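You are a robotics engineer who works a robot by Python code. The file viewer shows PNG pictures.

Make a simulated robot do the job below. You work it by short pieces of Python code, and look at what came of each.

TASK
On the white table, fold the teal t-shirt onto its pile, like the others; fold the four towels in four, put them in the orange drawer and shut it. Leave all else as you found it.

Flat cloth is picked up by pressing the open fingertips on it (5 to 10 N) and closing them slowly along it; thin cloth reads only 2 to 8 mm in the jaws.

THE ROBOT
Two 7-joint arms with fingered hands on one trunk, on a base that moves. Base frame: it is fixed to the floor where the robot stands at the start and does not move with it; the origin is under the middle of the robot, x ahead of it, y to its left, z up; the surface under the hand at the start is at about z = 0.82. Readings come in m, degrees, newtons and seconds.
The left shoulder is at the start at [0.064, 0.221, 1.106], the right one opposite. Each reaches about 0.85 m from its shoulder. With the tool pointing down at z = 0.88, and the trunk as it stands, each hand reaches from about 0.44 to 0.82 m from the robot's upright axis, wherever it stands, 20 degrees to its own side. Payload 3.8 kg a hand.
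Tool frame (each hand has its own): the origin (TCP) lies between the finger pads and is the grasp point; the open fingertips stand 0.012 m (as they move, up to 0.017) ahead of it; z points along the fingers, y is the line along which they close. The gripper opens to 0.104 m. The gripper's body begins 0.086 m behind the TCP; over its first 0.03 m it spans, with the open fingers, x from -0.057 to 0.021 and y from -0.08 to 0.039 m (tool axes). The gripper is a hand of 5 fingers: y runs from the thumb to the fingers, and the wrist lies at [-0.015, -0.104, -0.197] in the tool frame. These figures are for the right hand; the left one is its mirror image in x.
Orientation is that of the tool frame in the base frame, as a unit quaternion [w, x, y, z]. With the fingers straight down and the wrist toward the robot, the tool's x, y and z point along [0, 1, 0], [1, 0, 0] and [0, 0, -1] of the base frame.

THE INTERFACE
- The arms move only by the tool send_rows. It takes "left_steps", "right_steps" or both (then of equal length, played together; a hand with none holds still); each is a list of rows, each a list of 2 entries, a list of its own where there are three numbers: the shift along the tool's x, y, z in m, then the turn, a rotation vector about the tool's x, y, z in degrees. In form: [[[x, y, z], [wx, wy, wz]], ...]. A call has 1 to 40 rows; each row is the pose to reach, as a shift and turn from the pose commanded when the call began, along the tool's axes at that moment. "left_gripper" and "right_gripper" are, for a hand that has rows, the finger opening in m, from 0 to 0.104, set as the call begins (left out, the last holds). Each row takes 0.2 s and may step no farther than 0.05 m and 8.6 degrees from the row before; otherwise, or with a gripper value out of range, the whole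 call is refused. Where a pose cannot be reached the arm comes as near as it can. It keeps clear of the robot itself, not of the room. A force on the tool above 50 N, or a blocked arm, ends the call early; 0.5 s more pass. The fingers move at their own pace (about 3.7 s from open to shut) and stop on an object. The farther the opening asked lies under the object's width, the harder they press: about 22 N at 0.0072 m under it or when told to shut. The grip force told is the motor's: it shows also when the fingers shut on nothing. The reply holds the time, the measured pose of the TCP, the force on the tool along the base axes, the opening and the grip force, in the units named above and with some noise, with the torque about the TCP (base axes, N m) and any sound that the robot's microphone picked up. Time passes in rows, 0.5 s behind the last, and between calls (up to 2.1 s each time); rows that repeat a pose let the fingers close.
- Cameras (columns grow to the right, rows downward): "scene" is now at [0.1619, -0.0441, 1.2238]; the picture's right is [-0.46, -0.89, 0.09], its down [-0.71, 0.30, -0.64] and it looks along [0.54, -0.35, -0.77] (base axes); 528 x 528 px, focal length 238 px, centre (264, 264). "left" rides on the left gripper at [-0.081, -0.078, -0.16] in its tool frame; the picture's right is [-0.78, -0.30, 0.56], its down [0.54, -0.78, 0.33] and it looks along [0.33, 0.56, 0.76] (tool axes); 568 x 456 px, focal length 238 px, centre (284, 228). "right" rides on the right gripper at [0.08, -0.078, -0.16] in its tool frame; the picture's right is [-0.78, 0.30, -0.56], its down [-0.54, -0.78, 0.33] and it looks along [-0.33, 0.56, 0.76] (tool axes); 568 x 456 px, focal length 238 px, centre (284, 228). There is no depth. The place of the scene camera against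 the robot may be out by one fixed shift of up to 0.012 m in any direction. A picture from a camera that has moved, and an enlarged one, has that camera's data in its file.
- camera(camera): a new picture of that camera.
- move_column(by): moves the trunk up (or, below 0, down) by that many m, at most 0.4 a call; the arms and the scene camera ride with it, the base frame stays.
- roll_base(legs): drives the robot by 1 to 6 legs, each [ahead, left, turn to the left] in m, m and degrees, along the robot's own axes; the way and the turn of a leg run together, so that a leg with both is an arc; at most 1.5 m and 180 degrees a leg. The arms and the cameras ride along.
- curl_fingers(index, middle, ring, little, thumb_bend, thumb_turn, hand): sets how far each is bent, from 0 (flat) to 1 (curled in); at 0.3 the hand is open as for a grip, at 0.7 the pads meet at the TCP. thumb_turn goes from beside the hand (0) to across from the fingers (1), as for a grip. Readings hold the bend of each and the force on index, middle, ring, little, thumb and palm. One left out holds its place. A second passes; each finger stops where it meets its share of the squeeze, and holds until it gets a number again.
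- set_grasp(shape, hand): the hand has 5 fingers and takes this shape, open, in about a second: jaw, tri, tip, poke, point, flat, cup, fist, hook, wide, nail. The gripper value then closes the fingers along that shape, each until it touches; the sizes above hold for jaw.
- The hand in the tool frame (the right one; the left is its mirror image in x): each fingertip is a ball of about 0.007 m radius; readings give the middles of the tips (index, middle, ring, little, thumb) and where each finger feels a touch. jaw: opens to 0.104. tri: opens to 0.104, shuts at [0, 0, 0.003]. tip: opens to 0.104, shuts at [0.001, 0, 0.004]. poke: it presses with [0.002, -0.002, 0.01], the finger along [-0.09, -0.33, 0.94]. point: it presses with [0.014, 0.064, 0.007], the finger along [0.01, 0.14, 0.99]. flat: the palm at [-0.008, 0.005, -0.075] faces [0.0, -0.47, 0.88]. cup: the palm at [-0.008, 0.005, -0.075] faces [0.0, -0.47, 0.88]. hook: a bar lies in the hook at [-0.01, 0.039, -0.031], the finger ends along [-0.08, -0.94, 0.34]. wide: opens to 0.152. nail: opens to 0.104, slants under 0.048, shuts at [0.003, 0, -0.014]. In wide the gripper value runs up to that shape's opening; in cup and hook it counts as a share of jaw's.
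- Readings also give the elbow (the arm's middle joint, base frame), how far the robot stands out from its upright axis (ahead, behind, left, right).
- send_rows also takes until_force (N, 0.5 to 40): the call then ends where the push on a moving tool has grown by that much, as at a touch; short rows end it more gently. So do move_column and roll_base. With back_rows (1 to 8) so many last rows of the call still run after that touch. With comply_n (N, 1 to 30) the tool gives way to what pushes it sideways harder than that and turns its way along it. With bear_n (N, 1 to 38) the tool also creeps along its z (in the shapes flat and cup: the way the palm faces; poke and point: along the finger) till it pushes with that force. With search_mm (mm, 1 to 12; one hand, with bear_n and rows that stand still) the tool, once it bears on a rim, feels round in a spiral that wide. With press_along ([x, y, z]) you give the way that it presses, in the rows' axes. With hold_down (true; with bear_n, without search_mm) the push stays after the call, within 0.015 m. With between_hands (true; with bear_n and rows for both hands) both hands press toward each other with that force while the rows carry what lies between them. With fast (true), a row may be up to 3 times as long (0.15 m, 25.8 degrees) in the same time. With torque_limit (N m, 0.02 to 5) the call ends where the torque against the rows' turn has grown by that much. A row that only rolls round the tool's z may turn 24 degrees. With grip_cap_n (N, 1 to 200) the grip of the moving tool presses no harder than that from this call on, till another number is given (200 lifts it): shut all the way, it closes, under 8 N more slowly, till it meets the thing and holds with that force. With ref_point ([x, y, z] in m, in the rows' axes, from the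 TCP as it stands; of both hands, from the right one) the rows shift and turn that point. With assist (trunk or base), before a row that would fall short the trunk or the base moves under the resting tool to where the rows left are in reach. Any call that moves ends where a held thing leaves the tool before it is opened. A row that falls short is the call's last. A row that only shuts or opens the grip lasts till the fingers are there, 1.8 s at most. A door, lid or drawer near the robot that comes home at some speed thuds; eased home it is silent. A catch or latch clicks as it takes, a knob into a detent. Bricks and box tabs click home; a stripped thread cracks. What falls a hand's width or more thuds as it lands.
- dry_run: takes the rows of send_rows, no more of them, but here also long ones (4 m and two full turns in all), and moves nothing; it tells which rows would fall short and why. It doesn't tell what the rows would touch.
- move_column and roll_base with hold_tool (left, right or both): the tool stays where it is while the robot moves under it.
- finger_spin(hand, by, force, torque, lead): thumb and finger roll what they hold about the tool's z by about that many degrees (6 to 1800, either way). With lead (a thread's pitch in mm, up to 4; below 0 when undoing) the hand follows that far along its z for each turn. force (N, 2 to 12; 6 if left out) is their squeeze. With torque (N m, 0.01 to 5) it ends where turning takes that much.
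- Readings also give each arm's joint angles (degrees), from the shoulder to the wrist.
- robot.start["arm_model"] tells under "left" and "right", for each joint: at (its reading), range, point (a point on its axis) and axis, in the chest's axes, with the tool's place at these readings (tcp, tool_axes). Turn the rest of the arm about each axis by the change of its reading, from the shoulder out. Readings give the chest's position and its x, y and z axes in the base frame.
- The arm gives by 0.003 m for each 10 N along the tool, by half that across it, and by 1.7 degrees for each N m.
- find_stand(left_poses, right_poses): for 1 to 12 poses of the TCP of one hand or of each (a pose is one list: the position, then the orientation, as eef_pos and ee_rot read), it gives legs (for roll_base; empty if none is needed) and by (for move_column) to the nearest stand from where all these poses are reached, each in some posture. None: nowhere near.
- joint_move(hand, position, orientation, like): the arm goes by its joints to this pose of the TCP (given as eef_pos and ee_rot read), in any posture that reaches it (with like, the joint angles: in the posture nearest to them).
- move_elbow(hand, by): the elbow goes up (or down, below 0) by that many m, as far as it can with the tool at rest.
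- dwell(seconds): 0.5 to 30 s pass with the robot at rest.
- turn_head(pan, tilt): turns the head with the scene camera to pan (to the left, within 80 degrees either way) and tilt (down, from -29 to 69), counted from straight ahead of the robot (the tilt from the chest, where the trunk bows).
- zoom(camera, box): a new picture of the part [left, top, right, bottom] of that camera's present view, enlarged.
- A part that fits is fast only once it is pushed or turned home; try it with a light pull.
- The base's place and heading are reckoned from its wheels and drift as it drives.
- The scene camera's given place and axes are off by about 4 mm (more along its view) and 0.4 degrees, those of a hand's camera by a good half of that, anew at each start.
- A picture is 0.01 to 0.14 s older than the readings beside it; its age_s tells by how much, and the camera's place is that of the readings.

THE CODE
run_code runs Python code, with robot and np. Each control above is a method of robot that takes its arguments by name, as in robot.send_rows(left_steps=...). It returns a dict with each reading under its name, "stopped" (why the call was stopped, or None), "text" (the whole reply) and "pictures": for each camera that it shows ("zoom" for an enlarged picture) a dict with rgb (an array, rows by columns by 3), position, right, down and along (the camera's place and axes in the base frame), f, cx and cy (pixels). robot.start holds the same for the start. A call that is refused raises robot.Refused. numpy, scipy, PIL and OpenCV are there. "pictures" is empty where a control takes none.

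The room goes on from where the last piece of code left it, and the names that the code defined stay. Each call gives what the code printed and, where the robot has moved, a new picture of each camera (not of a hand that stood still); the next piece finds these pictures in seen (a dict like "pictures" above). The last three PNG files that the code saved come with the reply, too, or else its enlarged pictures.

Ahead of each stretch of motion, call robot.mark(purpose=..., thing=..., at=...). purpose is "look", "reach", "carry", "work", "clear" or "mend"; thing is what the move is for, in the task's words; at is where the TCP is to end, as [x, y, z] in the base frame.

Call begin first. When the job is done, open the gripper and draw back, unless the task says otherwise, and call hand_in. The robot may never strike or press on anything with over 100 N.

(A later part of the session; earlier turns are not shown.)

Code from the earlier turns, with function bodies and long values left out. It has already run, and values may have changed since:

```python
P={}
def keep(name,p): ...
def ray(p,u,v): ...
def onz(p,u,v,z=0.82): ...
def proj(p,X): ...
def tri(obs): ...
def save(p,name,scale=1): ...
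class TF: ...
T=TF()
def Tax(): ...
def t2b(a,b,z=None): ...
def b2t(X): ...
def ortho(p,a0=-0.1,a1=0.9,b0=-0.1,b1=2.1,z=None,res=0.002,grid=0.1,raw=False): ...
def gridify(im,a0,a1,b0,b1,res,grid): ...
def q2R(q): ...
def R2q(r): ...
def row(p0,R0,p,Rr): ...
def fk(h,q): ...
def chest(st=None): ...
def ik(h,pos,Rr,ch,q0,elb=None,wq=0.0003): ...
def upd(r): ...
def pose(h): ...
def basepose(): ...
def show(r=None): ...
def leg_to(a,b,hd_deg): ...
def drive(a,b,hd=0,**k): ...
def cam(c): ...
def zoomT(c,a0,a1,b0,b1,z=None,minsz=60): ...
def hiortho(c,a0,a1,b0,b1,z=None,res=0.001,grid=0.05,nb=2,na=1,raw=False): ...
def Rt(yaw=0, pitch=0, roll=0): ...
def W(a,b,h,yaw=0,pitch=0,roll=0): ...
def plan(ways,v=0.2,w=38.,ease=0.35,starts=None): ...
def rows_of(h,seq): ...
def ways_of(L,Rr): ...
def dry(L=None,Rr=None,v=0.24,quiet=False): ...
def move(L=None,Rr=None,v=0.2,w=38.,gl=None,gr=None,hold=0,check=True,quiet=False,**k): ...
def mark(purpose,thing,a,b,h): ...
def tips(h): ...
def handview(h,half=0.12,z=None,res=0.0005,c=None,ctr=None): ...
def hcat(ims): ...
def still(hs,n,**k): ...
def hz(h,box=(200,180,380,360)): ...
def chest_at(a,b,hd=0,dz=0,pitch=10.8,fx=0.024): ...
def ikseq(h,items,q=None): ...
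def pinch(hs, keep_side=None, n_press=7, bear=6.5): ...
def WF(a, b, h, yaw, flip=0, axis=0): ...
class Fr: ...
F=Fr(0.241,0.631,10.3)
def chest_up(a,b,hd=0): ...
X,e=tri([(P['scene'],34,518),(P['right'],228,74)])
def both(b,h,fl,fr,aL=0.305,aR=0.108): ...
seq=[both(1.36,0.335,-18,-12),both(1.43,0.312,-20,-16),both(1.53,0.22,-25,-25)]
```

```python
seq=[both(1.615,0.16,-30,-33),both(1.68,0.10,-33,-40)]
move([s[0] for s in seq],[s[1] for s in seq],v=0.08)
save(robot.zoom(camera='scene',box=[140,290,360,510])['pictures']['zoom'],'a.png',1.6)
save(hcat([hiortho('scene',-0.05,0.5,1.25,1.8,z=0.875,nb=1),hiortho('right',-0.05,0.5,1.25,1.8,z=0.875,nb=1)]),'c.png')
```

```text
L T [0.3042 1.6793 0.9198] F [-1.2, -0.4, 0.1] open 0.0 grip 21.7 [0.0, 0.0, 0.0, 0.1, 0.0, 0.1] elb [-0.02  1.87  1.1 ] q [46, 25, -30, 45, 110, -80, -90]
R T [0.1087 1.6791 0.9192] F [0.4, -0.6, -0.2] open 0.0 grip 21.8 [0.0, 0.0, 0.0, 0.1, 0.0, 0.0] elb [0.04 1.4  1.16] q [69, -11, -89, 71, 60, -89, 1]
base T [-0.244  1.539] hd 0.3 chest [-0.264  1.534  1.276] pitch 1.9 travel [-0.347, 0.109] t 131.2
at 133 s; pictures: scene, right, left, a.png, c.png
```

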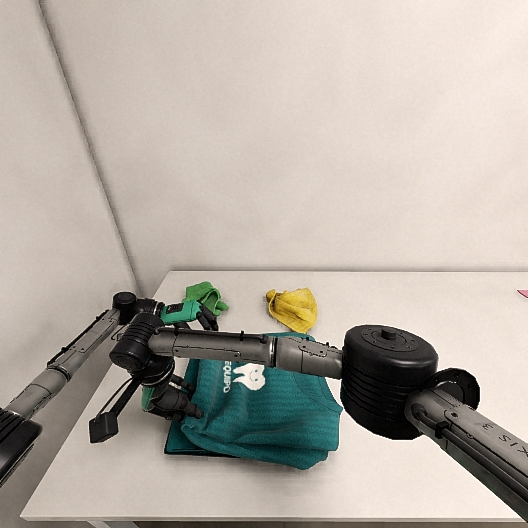

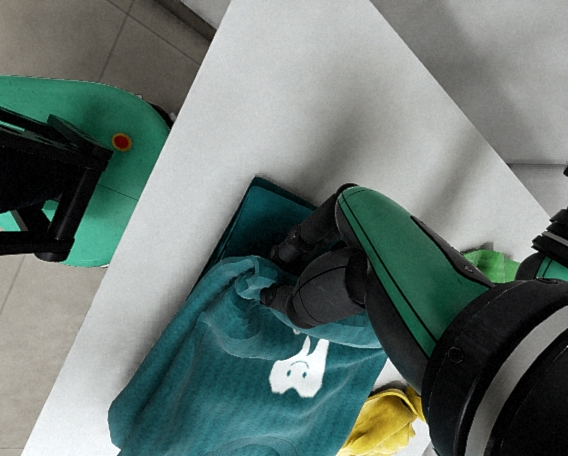

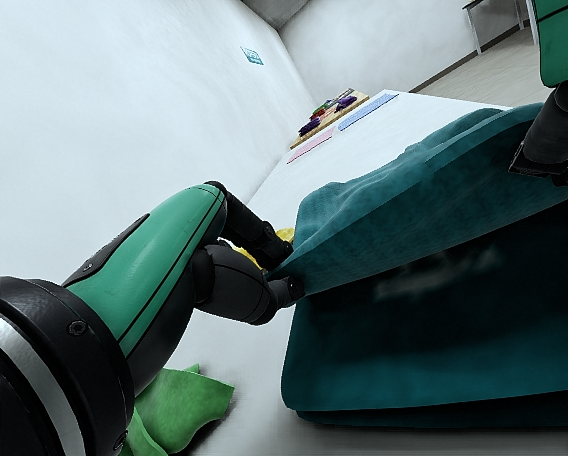

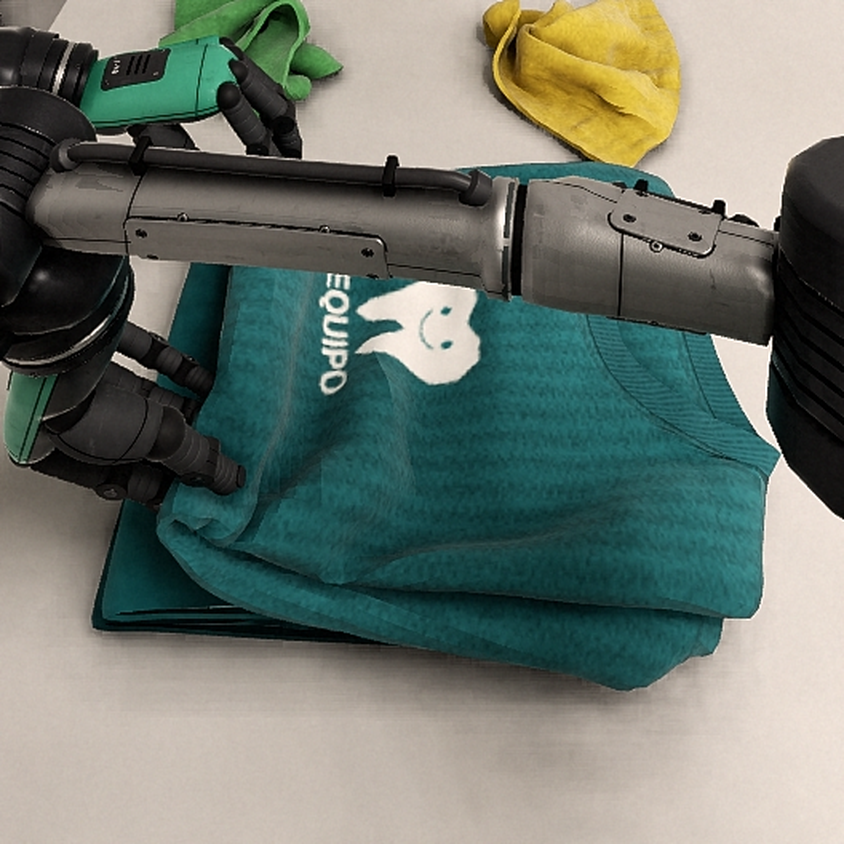

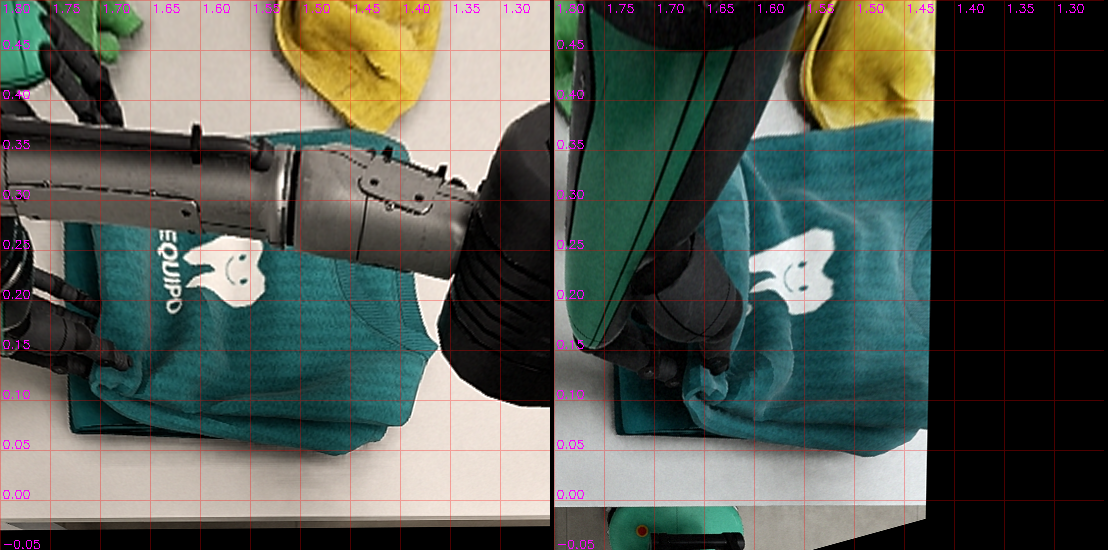

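```python
seq=[both(1.699,0.092,-35,-42)]
move([s[0] for s in seq],[s[1] for s in seq],v=0.05,quiet=True)
mark('clear','teal t-shirt',0.11,1.715,0.1)
s=both(1.712,0.098,-35,-42)
move(s[0],s[1],v=0.02,gl=0.045,gr=0.045,hold=3)
save(robot.zoom(camera='scene',box=[140,290,360,510])['pictures']['zoom'],'a.png',1.6)
save(hcat([hz('left',(150,120,420,390)),hz('right',(150,120,420,390))]),'c.png')
```

```text
L T [0.305  1.7121 0.9185] F [-0.8, 0.2, 0.0] open 0.0459 grip 0.1 [0.0, 0.0, 0.0, 0.1, 0.1, 0.0] elb [-0.01  1.87  1.11] q [48, 25, -28, 36, 112, -85, -95]
R T [0.1084 1.7114 0.9175] F [-0.1, -0.5, -0.1] open 0.0455 grip 0.1 [0.0, 0.0, 0.1, 0.0, 0.0, 0.1] elb [0.02 1.44 1.17] q [69, -20, -90, 59, 60, -89, -2]
base T [-0.244  1.539] hd 0.3 chest [-0.264  1.534  1.276] pitch 1.9 travel [-0.347, 0.109] t 140.6
at 141 s; pictures: scene, right, left, a.png, c.png
```

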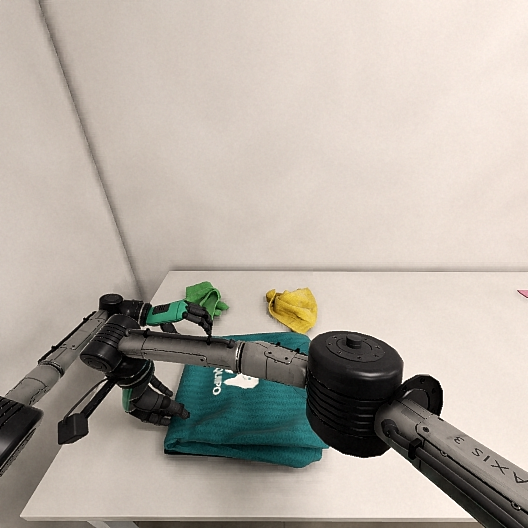

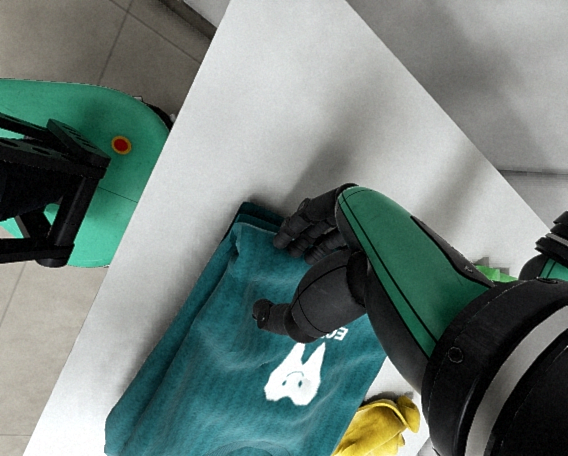

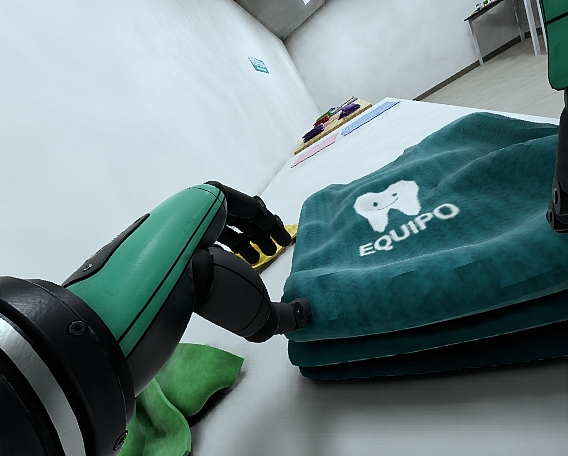

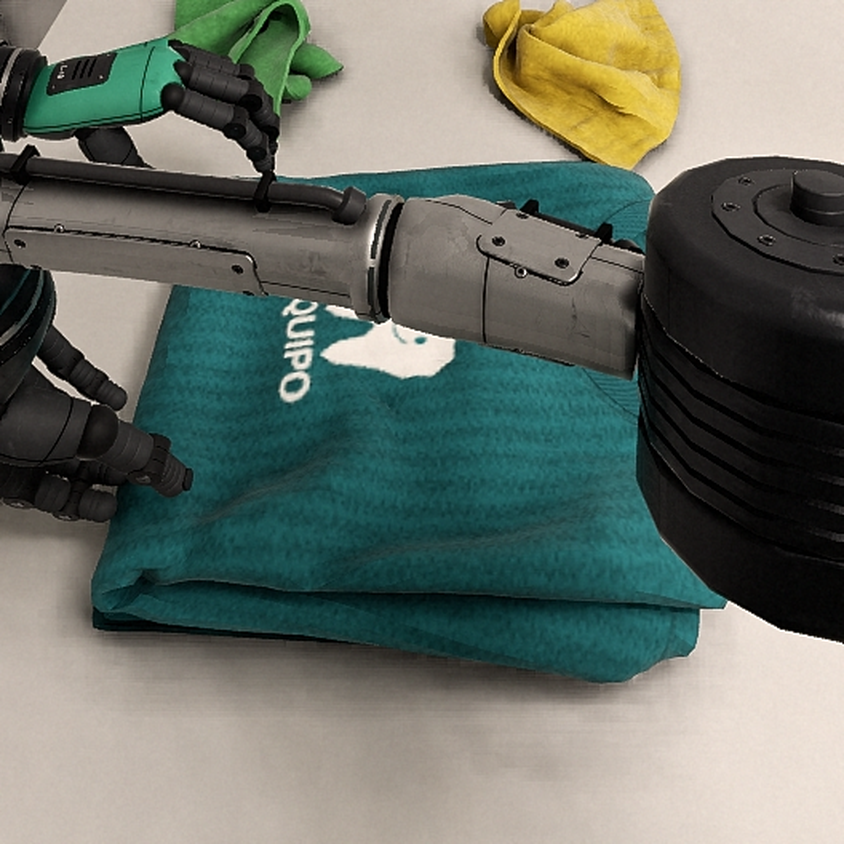

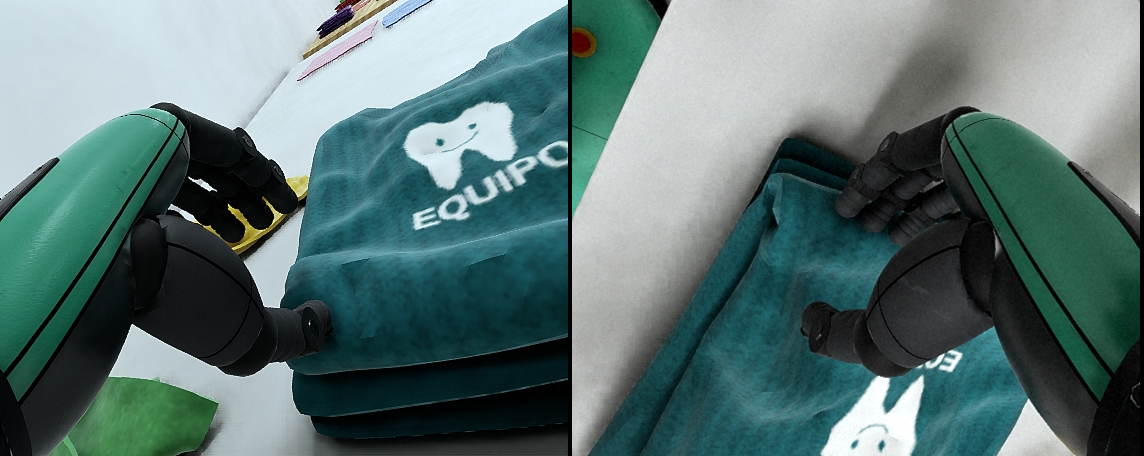

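```python
mark('clear','teal t-shirt',0.2,1.28,0.30)
Lw=[WF(0.305,1.725,0.14,-80,-28),WF(0.31,1.76,0.22,-55,-10),W(0.34,1.78,0.30,-20)]
Rw=[WF(0.108,1.712,0.14,80,-33),WF(0.13,1.58,0.22,60,-12),W(0.25,1.27,0.30,20)]
move(Lw,Rw,gl=0.06,gr=0.06)
keep('pile_done',P['scene'])
save(robot.zoom(camera='scene',box=[140,290,360,510])['pictures']['zoom'],'a.png',1.6)
save(hiortho('scene',-0.05,0.5,1.25,1.8,z=0.88,nb=1),'b.png',1.4)
save(hiortho('left',0.3,0.8,1.3,2.0,z=0.83,nb=2,res=0.0007),'c.png')
```

```text
L T [0.3389 1.7796 1.1193] F [-0.8, 0.2, 0.1] open 0.0573 grip 0.2 [0.0, 0.1, 0.0, 0.1, 0.1, 0.0] elb [-0.03  1.96  1.2 ] q [64, 48, -44, 91, 64, -77, 10]
R T [0.2488 1.2707 1.1209] F [-0.1, -0.1, -0.3] open 0.0588 grip 0.1 [0.0, 0.1, 0.1, 0.1, 0.0, 0.0] elb [-0.11  1.04  1.24] q [66, 72, -53, 113, 75, -69, 20]
base T [-0.244  1.539] hd 0.3 chest [-0.264  1.534  1.276] pitch 1.9 travel [-0.347, 0.109] t 144.7
at 145 s; pictures: scene, right, left, a.png, b.png, c.png
```

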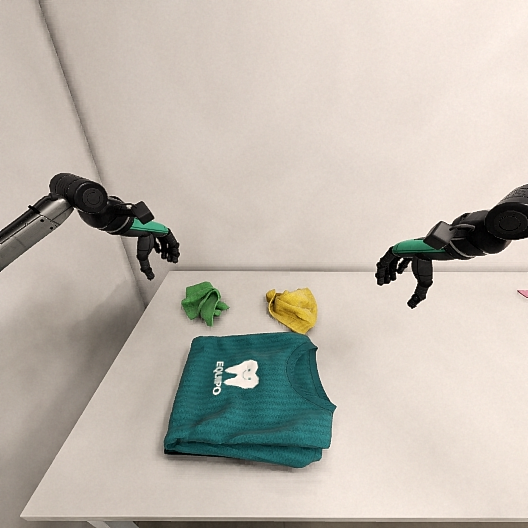

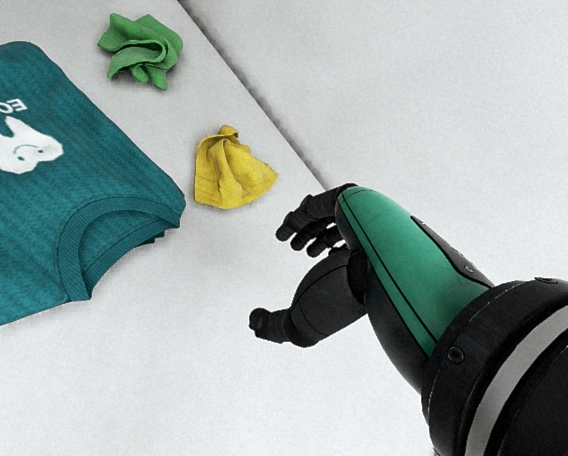

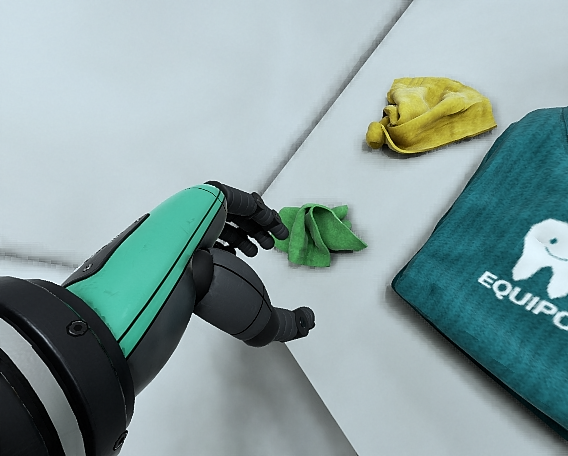

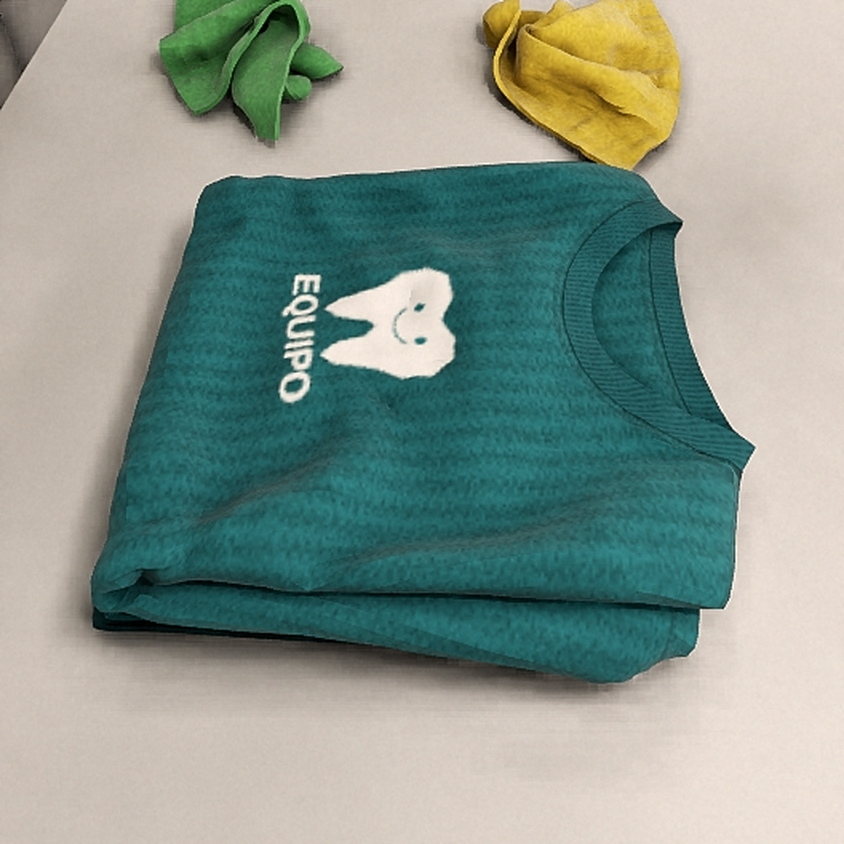

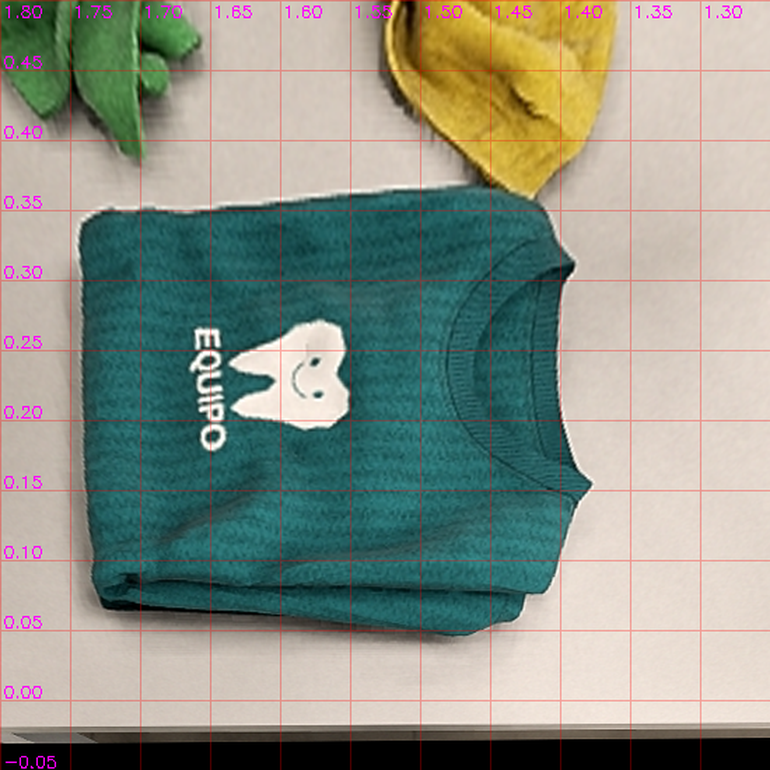

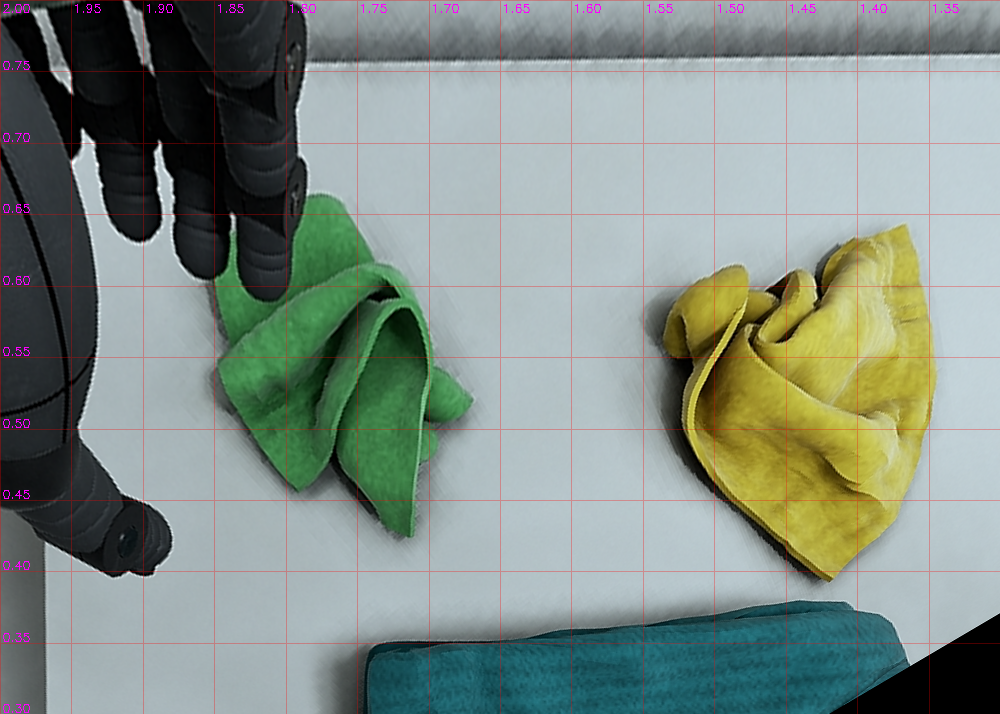

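```python
def zat(c,a,b,h=0.02,half=0.13):
    p=P[c]; X=t2b(a,b,T.z+h); u,v=proj(p,X); r=p['f']*half/((X-p['position'])@p['along']); r=max(r,30)
    H,Wd=p['rgb'].shape[:2]
    bx=[int(max(0,u-r)),int(max(0,v-r)),int(min(Wd,u+r)),int(min(H,v+r))]
    return robot.zoom(camera=c,box=bx)['pictures']['zoom']
for c in('scene','left','right'): cam(c)
G={c:zat(c,0.53,1.76) for c in('scene','left','right')}
Y={c:zat(c,0.52,1.44,half=0.15) for c in('scene','left','right')}
save(hcat([G[c]['rgb'] for c in G]),'a.png',1.15); save(hcat([Y[c]['rgb'] for c in Y]),'b.png',1.15)
print([G[c]['rgb'].shape for c in G])
```

```text
[(528, 528, 3), (456, 568, 3), (456, 568, 3)]
at 145 s; pictures: a.png, b.png
```

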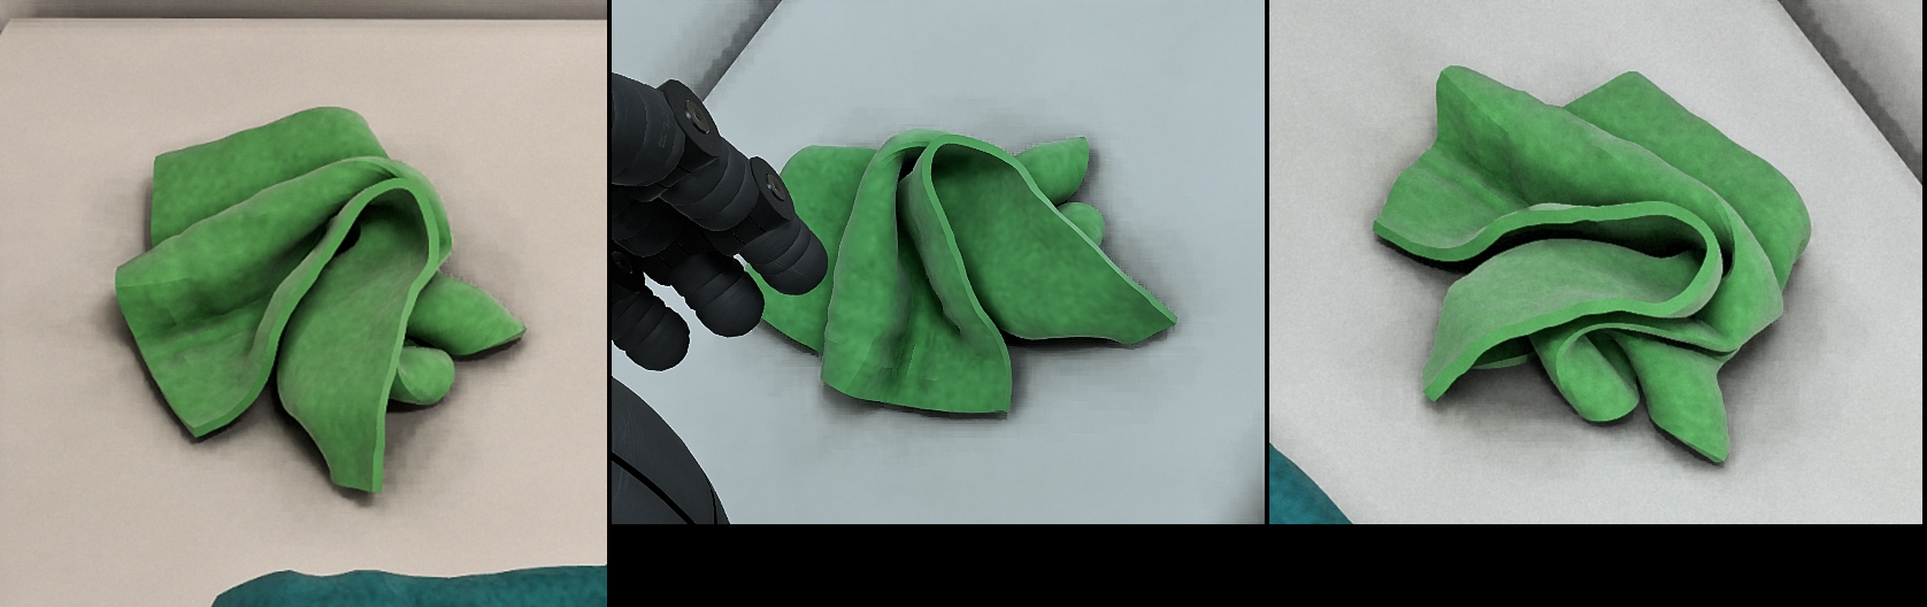

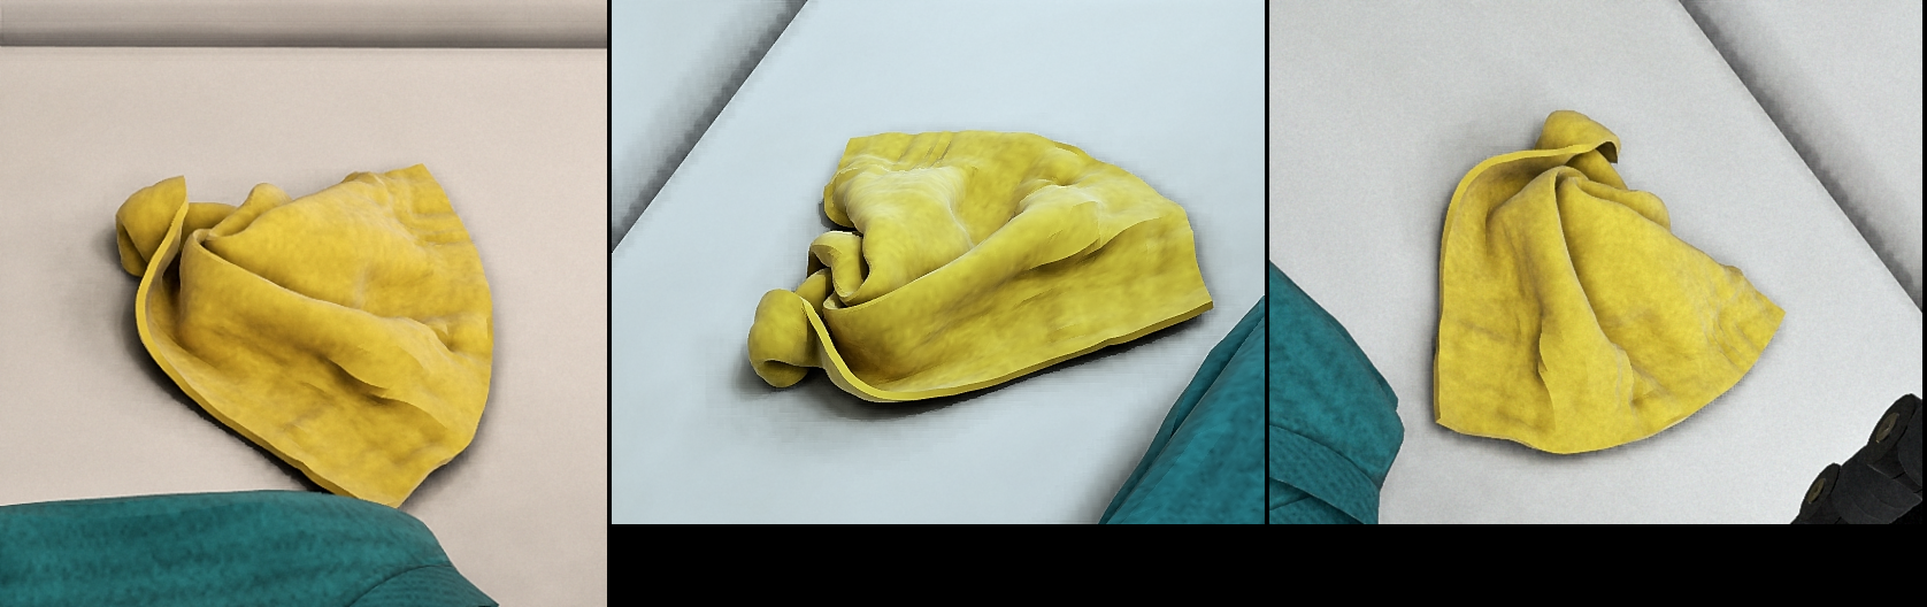

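```python
def tri3(D,pts,sc=1.15):
    offs={};x=0
    for c in D: offs[c]=x; x+=D[c]['rgb'].shape[1]+4
    X,e=tri([(D[c],u/sc-offs[c],v/sc) for c,(u,v) in pts.items()]); t=b2t(X); t[2]-=T.z
    return t.round(3),e
print('G1',tri3(G,dict(scene=(197,432),left=(1006,411),right=(1377,228))))
print('G2',tri3(G,dict(scene=(377,488),left=(1174,320),right=(1430,395))))
print('Y1',tri3(Y,dict(scene=(400,505),left=(1212,303),right=(1437,422))))
print('Y2',tri3(Y,dict(scene=(421,165),left=(848,139),right=(1783,313))))
mark('reach','green towel',0.485,1.795,0.08)
r=upd(robot.move_column(by=-0.16)); show(r)
move([W(0.42,1.79,0.125,-8,1.5),W(0.482,1.795,0.075,0,1.5)],None,gl=0.046)
save(handview('left',z=0.827),'a.png',1.5)
```

```text
G1 (array([0.461, 1.791, 0.002]), [array([ 0.1, 19.2]), array([ 1.3, -4. ]), array([  6.7, -17.5])])
G2 (array([0.426, 1.71 , 0.01 ]), [array([ 1. , 18.8]), array([ 1.9, -3.1]), array([  8.1, -16.7])])
Y1 (array([0.392, 1.414, 0.012]), [array([-7.8, 16.4]), array([ 9.9, -6.7]), array([12.7, -8.6])])
Y2 (array([0.648, 1.361, 0.002]), [array([ 1.7, 10.8]), array([3.2, 1.7]), array([ 8.3, -9.3])])
L T [0.3387 1.7802 0.9621] F [0.0, 0.1, 0.0] open 0.0573 grip 0.0 [0.0, 0.0, 0.0, 0.0, 0.0, 0.1] elb [-0.01  1.96  0.99] q [60, 47, -27, 102, 59, -87, 11]
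R T [0.2481 1.2705 0.9634] F [-0.3, -0.3, -0.3] open 0.0588 grip 0.0 [0.0, 0.0, 0.1, 0.0, 0.0, 0.1] elb [-0.09  1.04  1.05] q [51, 74, -25, 123, 74, -76, 21]
base T [-0.244  1.539] hd 0.3 chest [-0.219  1.534  1.112] pitch 10.9 travel [-0.187, 0.269] t 147.2
L T [0.4824 1.7952 0.8926] F [-0.9, 0.1, 0.0] open 0.0459 grip 0.1 [0.0, 0.0, 0.0, 0.1, 0.0, 0.0] elb [0.06 1.88 1.  ] q [72, 28, -37, 64, 37, -73, 16]
R T [0.249  1.2708 0.9611] F [-0.1, -0.2, -0.2] open 0.0588 grip 0.1 [0.0, 0.1, 0.0, 0.1, 0.0, 0.0] elb [-0.09  1.04  1.05] q [51, 74, -26, 123, 74, -76, 21]
base T [-0.244  1.539] hd 0.3 chest [-0.218  1.534  1.111] pitch 11.0 travel [-0.187, 0.269] t 149.0
at 149 s; pictures: scene, right, left, a.png
```

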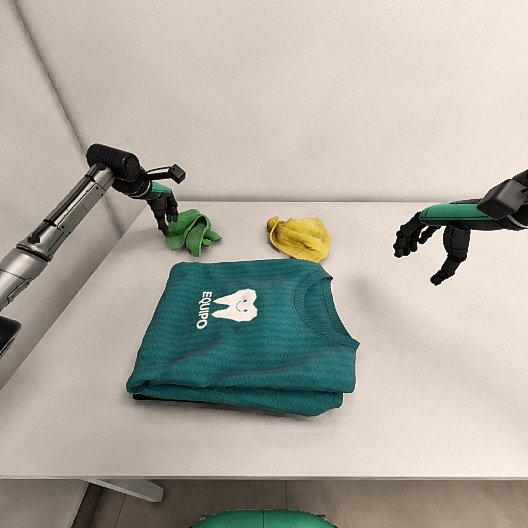

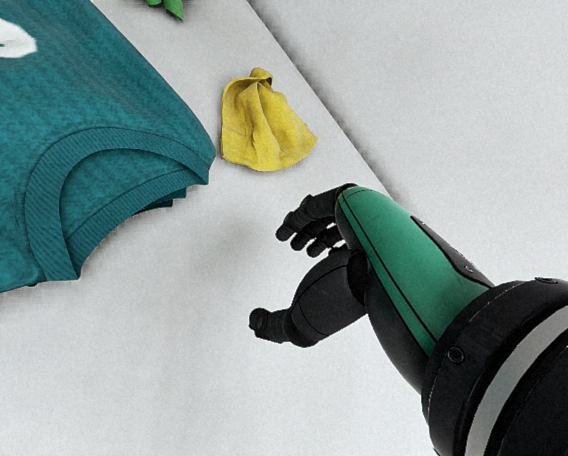

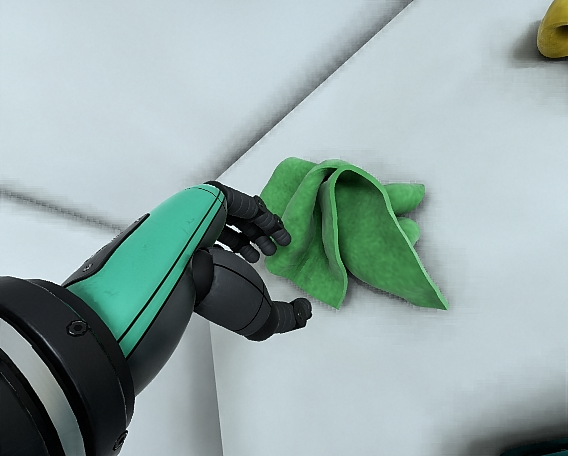

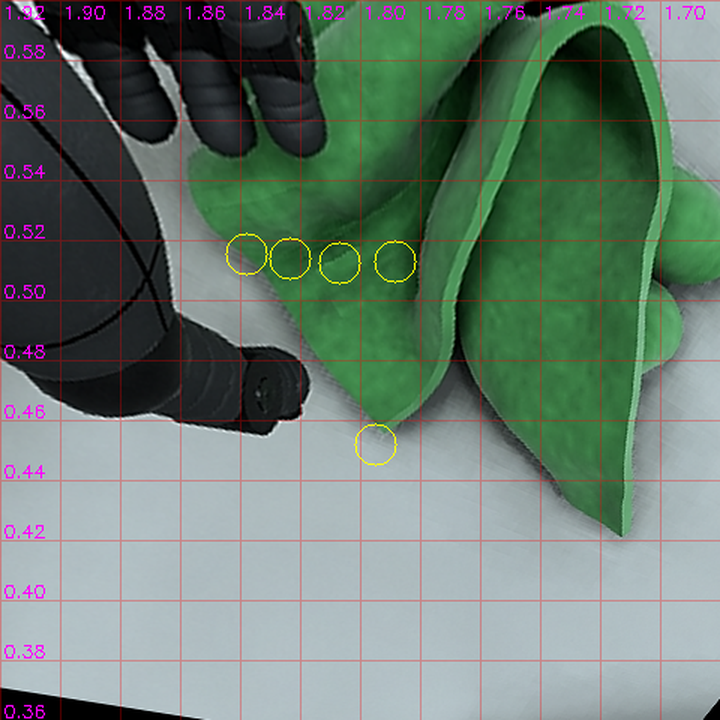

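```python
mark('reach','green towel',0.486,1.793,0.016)
move(W(0.486,1.793,0.029,3,1.5),None,v=0.08,gl=0.036,quiet=True)
pinch(['left'],{'left':+1},n_press=7)
save(hz('left'),'a.png',1.3)
```

```text
left pressed at [0.4862 1.7929 0.833 ] [-0.9, 0.6, 3.9]
L T [0.5046 1.793  0.8329] F [-1.4, 1.1, 6.2] open 0.0 grip 21.8 [0.0, 0.1, 0.0, 0.1, 0.1, 0.0] elb [0.07 1.85 0.99] q [72, 23, -38, 52, 34, -63, 17]
R T [0.2484 1.2705 0.9615] F [0.0, -0.3, -0.2] open 0.0588 grip 0.1 [0.0, 0.1, 0.0, 0.0, 0.0, 0.1] elb [-0.09  1.04  1.05] q [51, 74, -26, 123, 74, -75, 21]
base T [-0.244  1.539] hd 0.3 chest [-0.219  1.534  1.112] pitch 10.9 travel [-0.187, 0.269] t 154.5
at 155 s; pictures: scene, left, a.png
```

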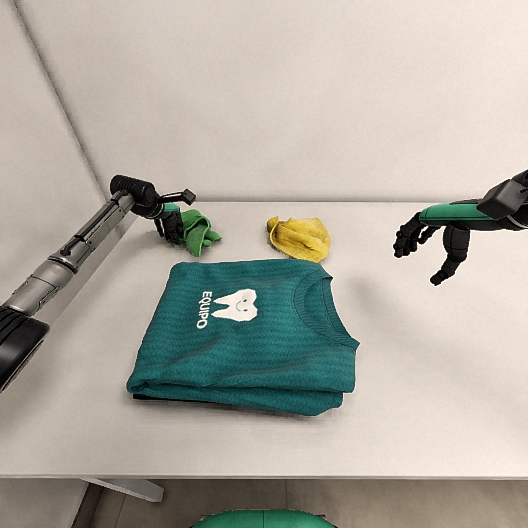

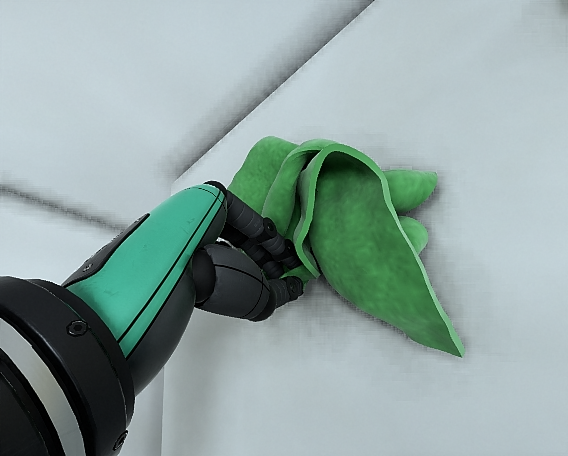

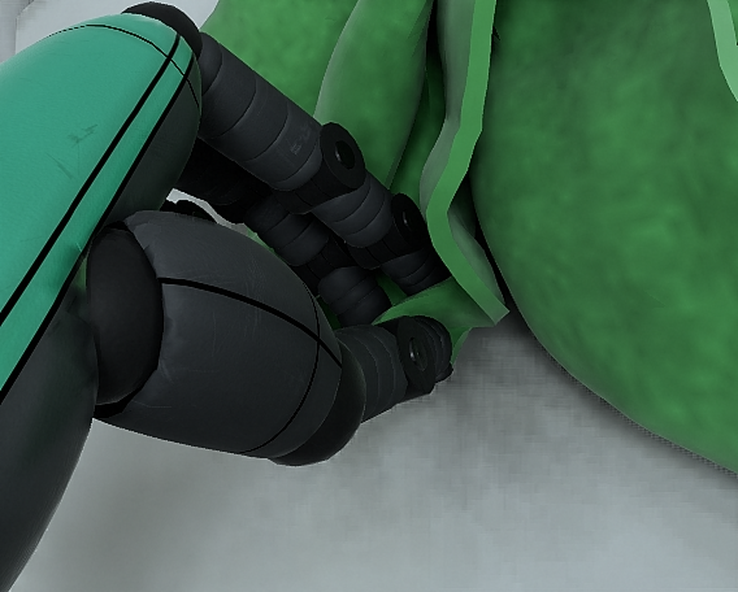

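```python
mark('carry','green towel',0.48,1.74,0.48)
move([W(0.505,1.79,0.12,3,6),W(0.50,1.77,0.32,0,20),W(0.48,1.74,0.48,0,30)],None,v=0.16)
cam('right')
save(robot.zoom(camera='scene',box=[90,0,340,270])['pictures']['zoom'],'a.png',1.5)
```

```text
L T [0.4821 1.7385 1.2957] F [-0.4, 0.4, -0.2] open 0.0 grip 21.8 [0.1, 0.0, 0.0, 0.1, 0.1, 0.0] elb [0.1  1.83 1.16] q [108, 18, -34, 60, 31, -80, 17]
R T [0.2492 1.2707 0.961 ] F [-0.2, -0.4, -0.2] open 0.0588 grip 0.0 [0.0, 0.0, 0.0, 0.0, 0.0, 0.0] elb [-0.09  1.04  1.05] q [51, 74, -26, 123, 74, -75, 21]
base T [-0.244  1.539] hd 0.3 chest [-0.218  1.534  1.112] pitch 10.9 travel [-0.187, 0.269] t 158.8
at 160 s; pictures: scene, left, a.png
```

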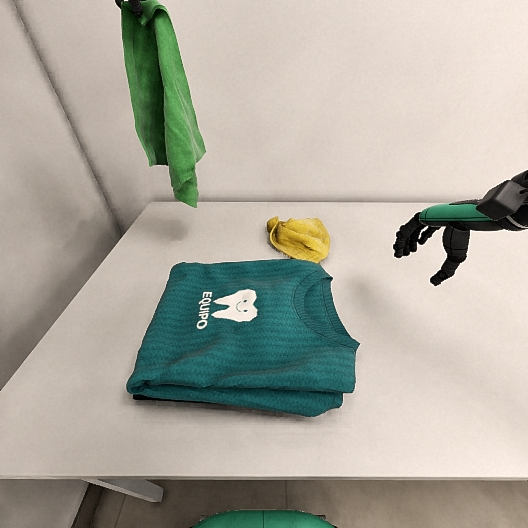

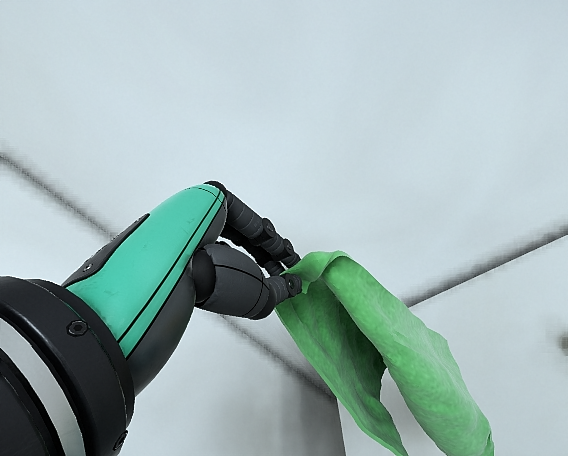

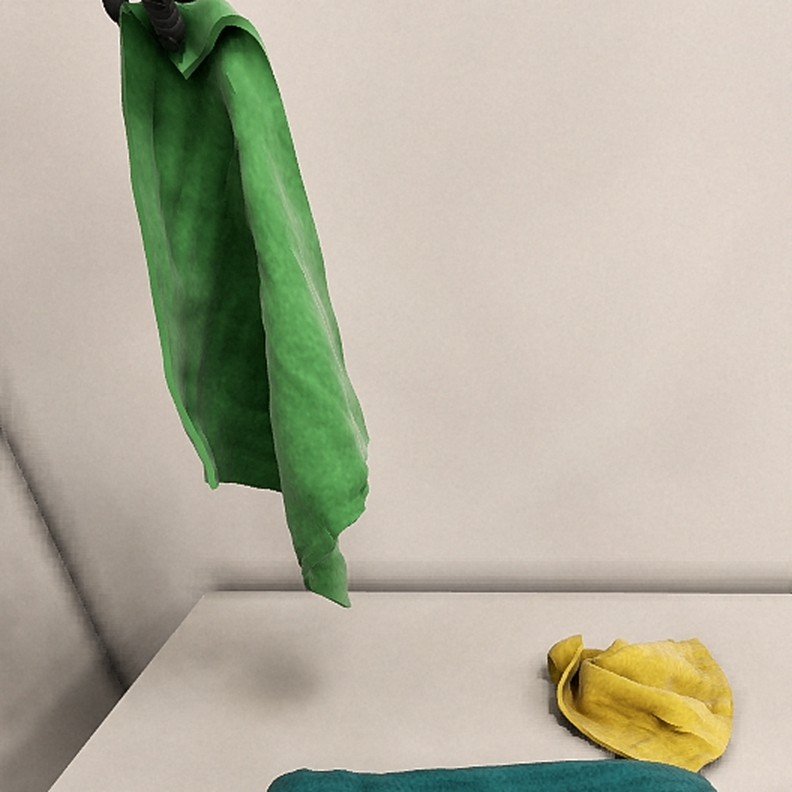

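```python
mark('carry','green towel',0.25,0.80,0.45)
drive(-0.33,0.755,0)
move(W(0.25,0.80,0.45,-55,22),W(0.16,0.52,0.22,10,0,0),v=0.16,gr=0.07)
cam('scene');cam('right');cam('left')
save(robot.zoom(camera='scene',box=[130,0,430,330])['pictures']['zoom'],'a.png',1.5)
```

```text
L T [0.4009 0.9539 1.2952] F [-0.9, 0.3, -0.2] open 0.0 grip 21.4 [0.0, 0.0, 0.0, 0.1, 0.0, 0.0] elb [0.01 1.05 1.16] q [108, 18, -34, 60, 31, -80, 17]
R T [0.1659 0.4863 0.9606] F [-0.2, -0.4, 0.0] open 0.0588 grip 0.1 [0.0, 0.0, 0.1, 0.1, 0.0, 0.1] elb [-0.18  0.26  1.05] q [51, 74, -26, 123, 74, -75, 21]
base T [-0.324  0.756] hd 0.1 chest [-0.301  0.752  1.112] pitch 11.0 travel [-0.187, 0.27] t 164.8
L T [0.2504 0.8005 1.2704] F [-0.5, 0.0, 0.1] open 0.0 grip 22.0 [0.1, 0.0, 0.1, 0.0, 0.0, 0.0] elb [0.02 1.03 1.13] q [100, 13, -21, 75, 68, -96, -7]
R T [0.1599 0.5216 1.0404] F [0.0, -0.1, -0.2] open 0.0684 grip 0.0 [0.0, 0.0, 0.0, 0.0, 0.0, 0.0] elb [-0.11  0.29  1.05] q [70, 61, -29, 123, 69, -97, 36]
base T [-0.324  0.756] hd 0.1 chest [-0.301  0.753  1.112] pitch 10.9 travel [-0.187, 0.27] t 168.2
at 170 s; pictures: scene, right, left, a.png
```

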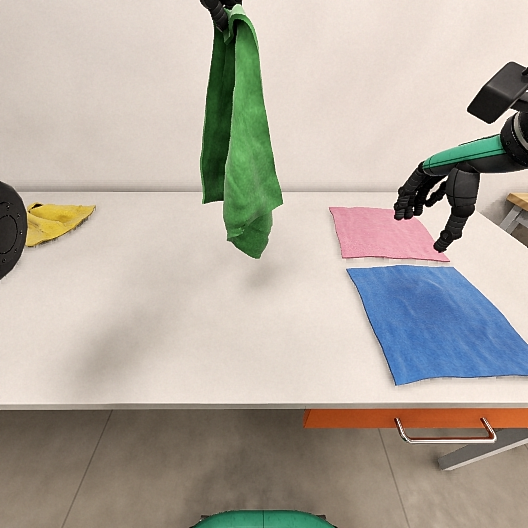

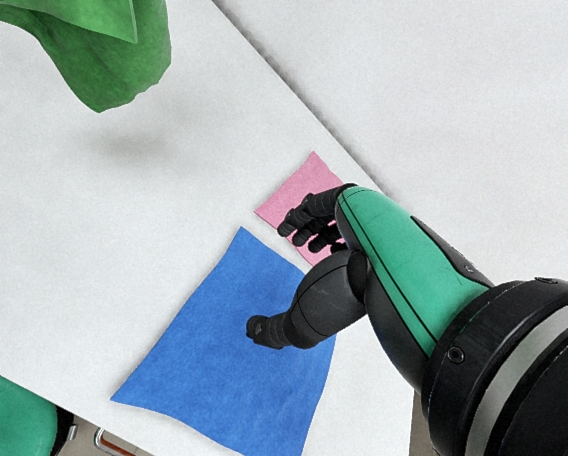

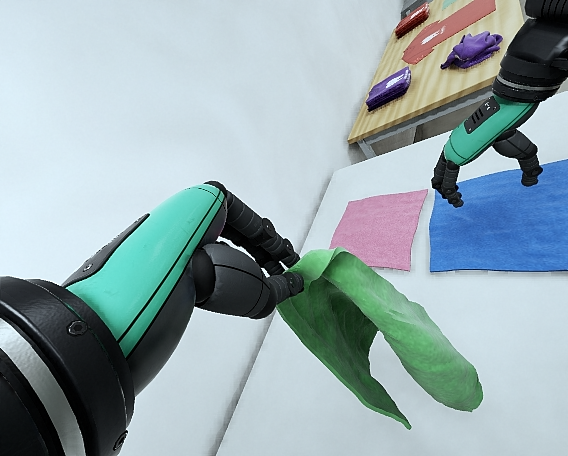

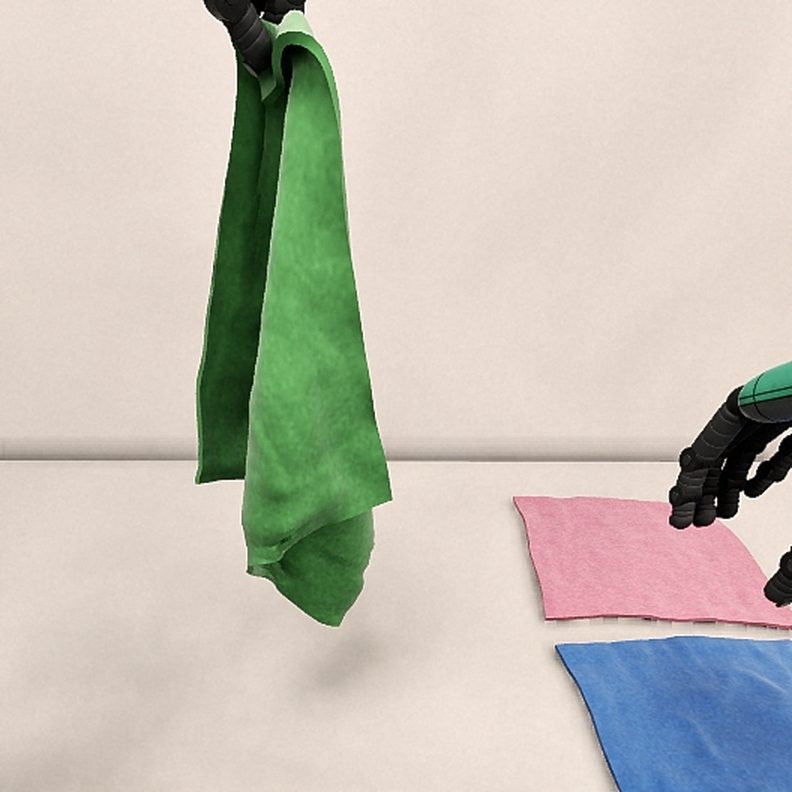

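```python
D={'scene':robot.zoom(camera='scene',box=[190,150,310,270])['pictures']['zoom'],'right':robot.zoom(camera='right',box=[0,0,190,152])['pictures']['zoom'],'left':robot.zoom(camera='left',box=[330,280,520,432])['pictures']['zoom']}
save(hcat([D[c]['rgb'] for c in D]),'a.png',1.15)
for n,o in dict(G2=[(P['scene'],283,204),(P['right'],135,42)],G3=[(P['scene'],258,259),(P['right'],99,112)],G4=[(P['scene'],202,204),(P['left'],410,429)]).items():
    X,e=tri(o); t=b2t(X); t[2]-=T.z; print(n,t.round(3),e,proj(P['left'],X).round())
```

```text
G2 [0.227 0.721 0.228] [array([0.9, 2. ]), array([ 0.3, -5.6])] [425. 305.]
G3 [0.234 0.765 0.101] [array([1.2, 1.7]), array([-0.2, -4.1])] [444. 367.]
G4 [0.226 0.861 0.232] [array([-1. ,  0.3]), array([-0.4, -2.1])] [410. 427.]
at 173 s; pictures: a.png
```

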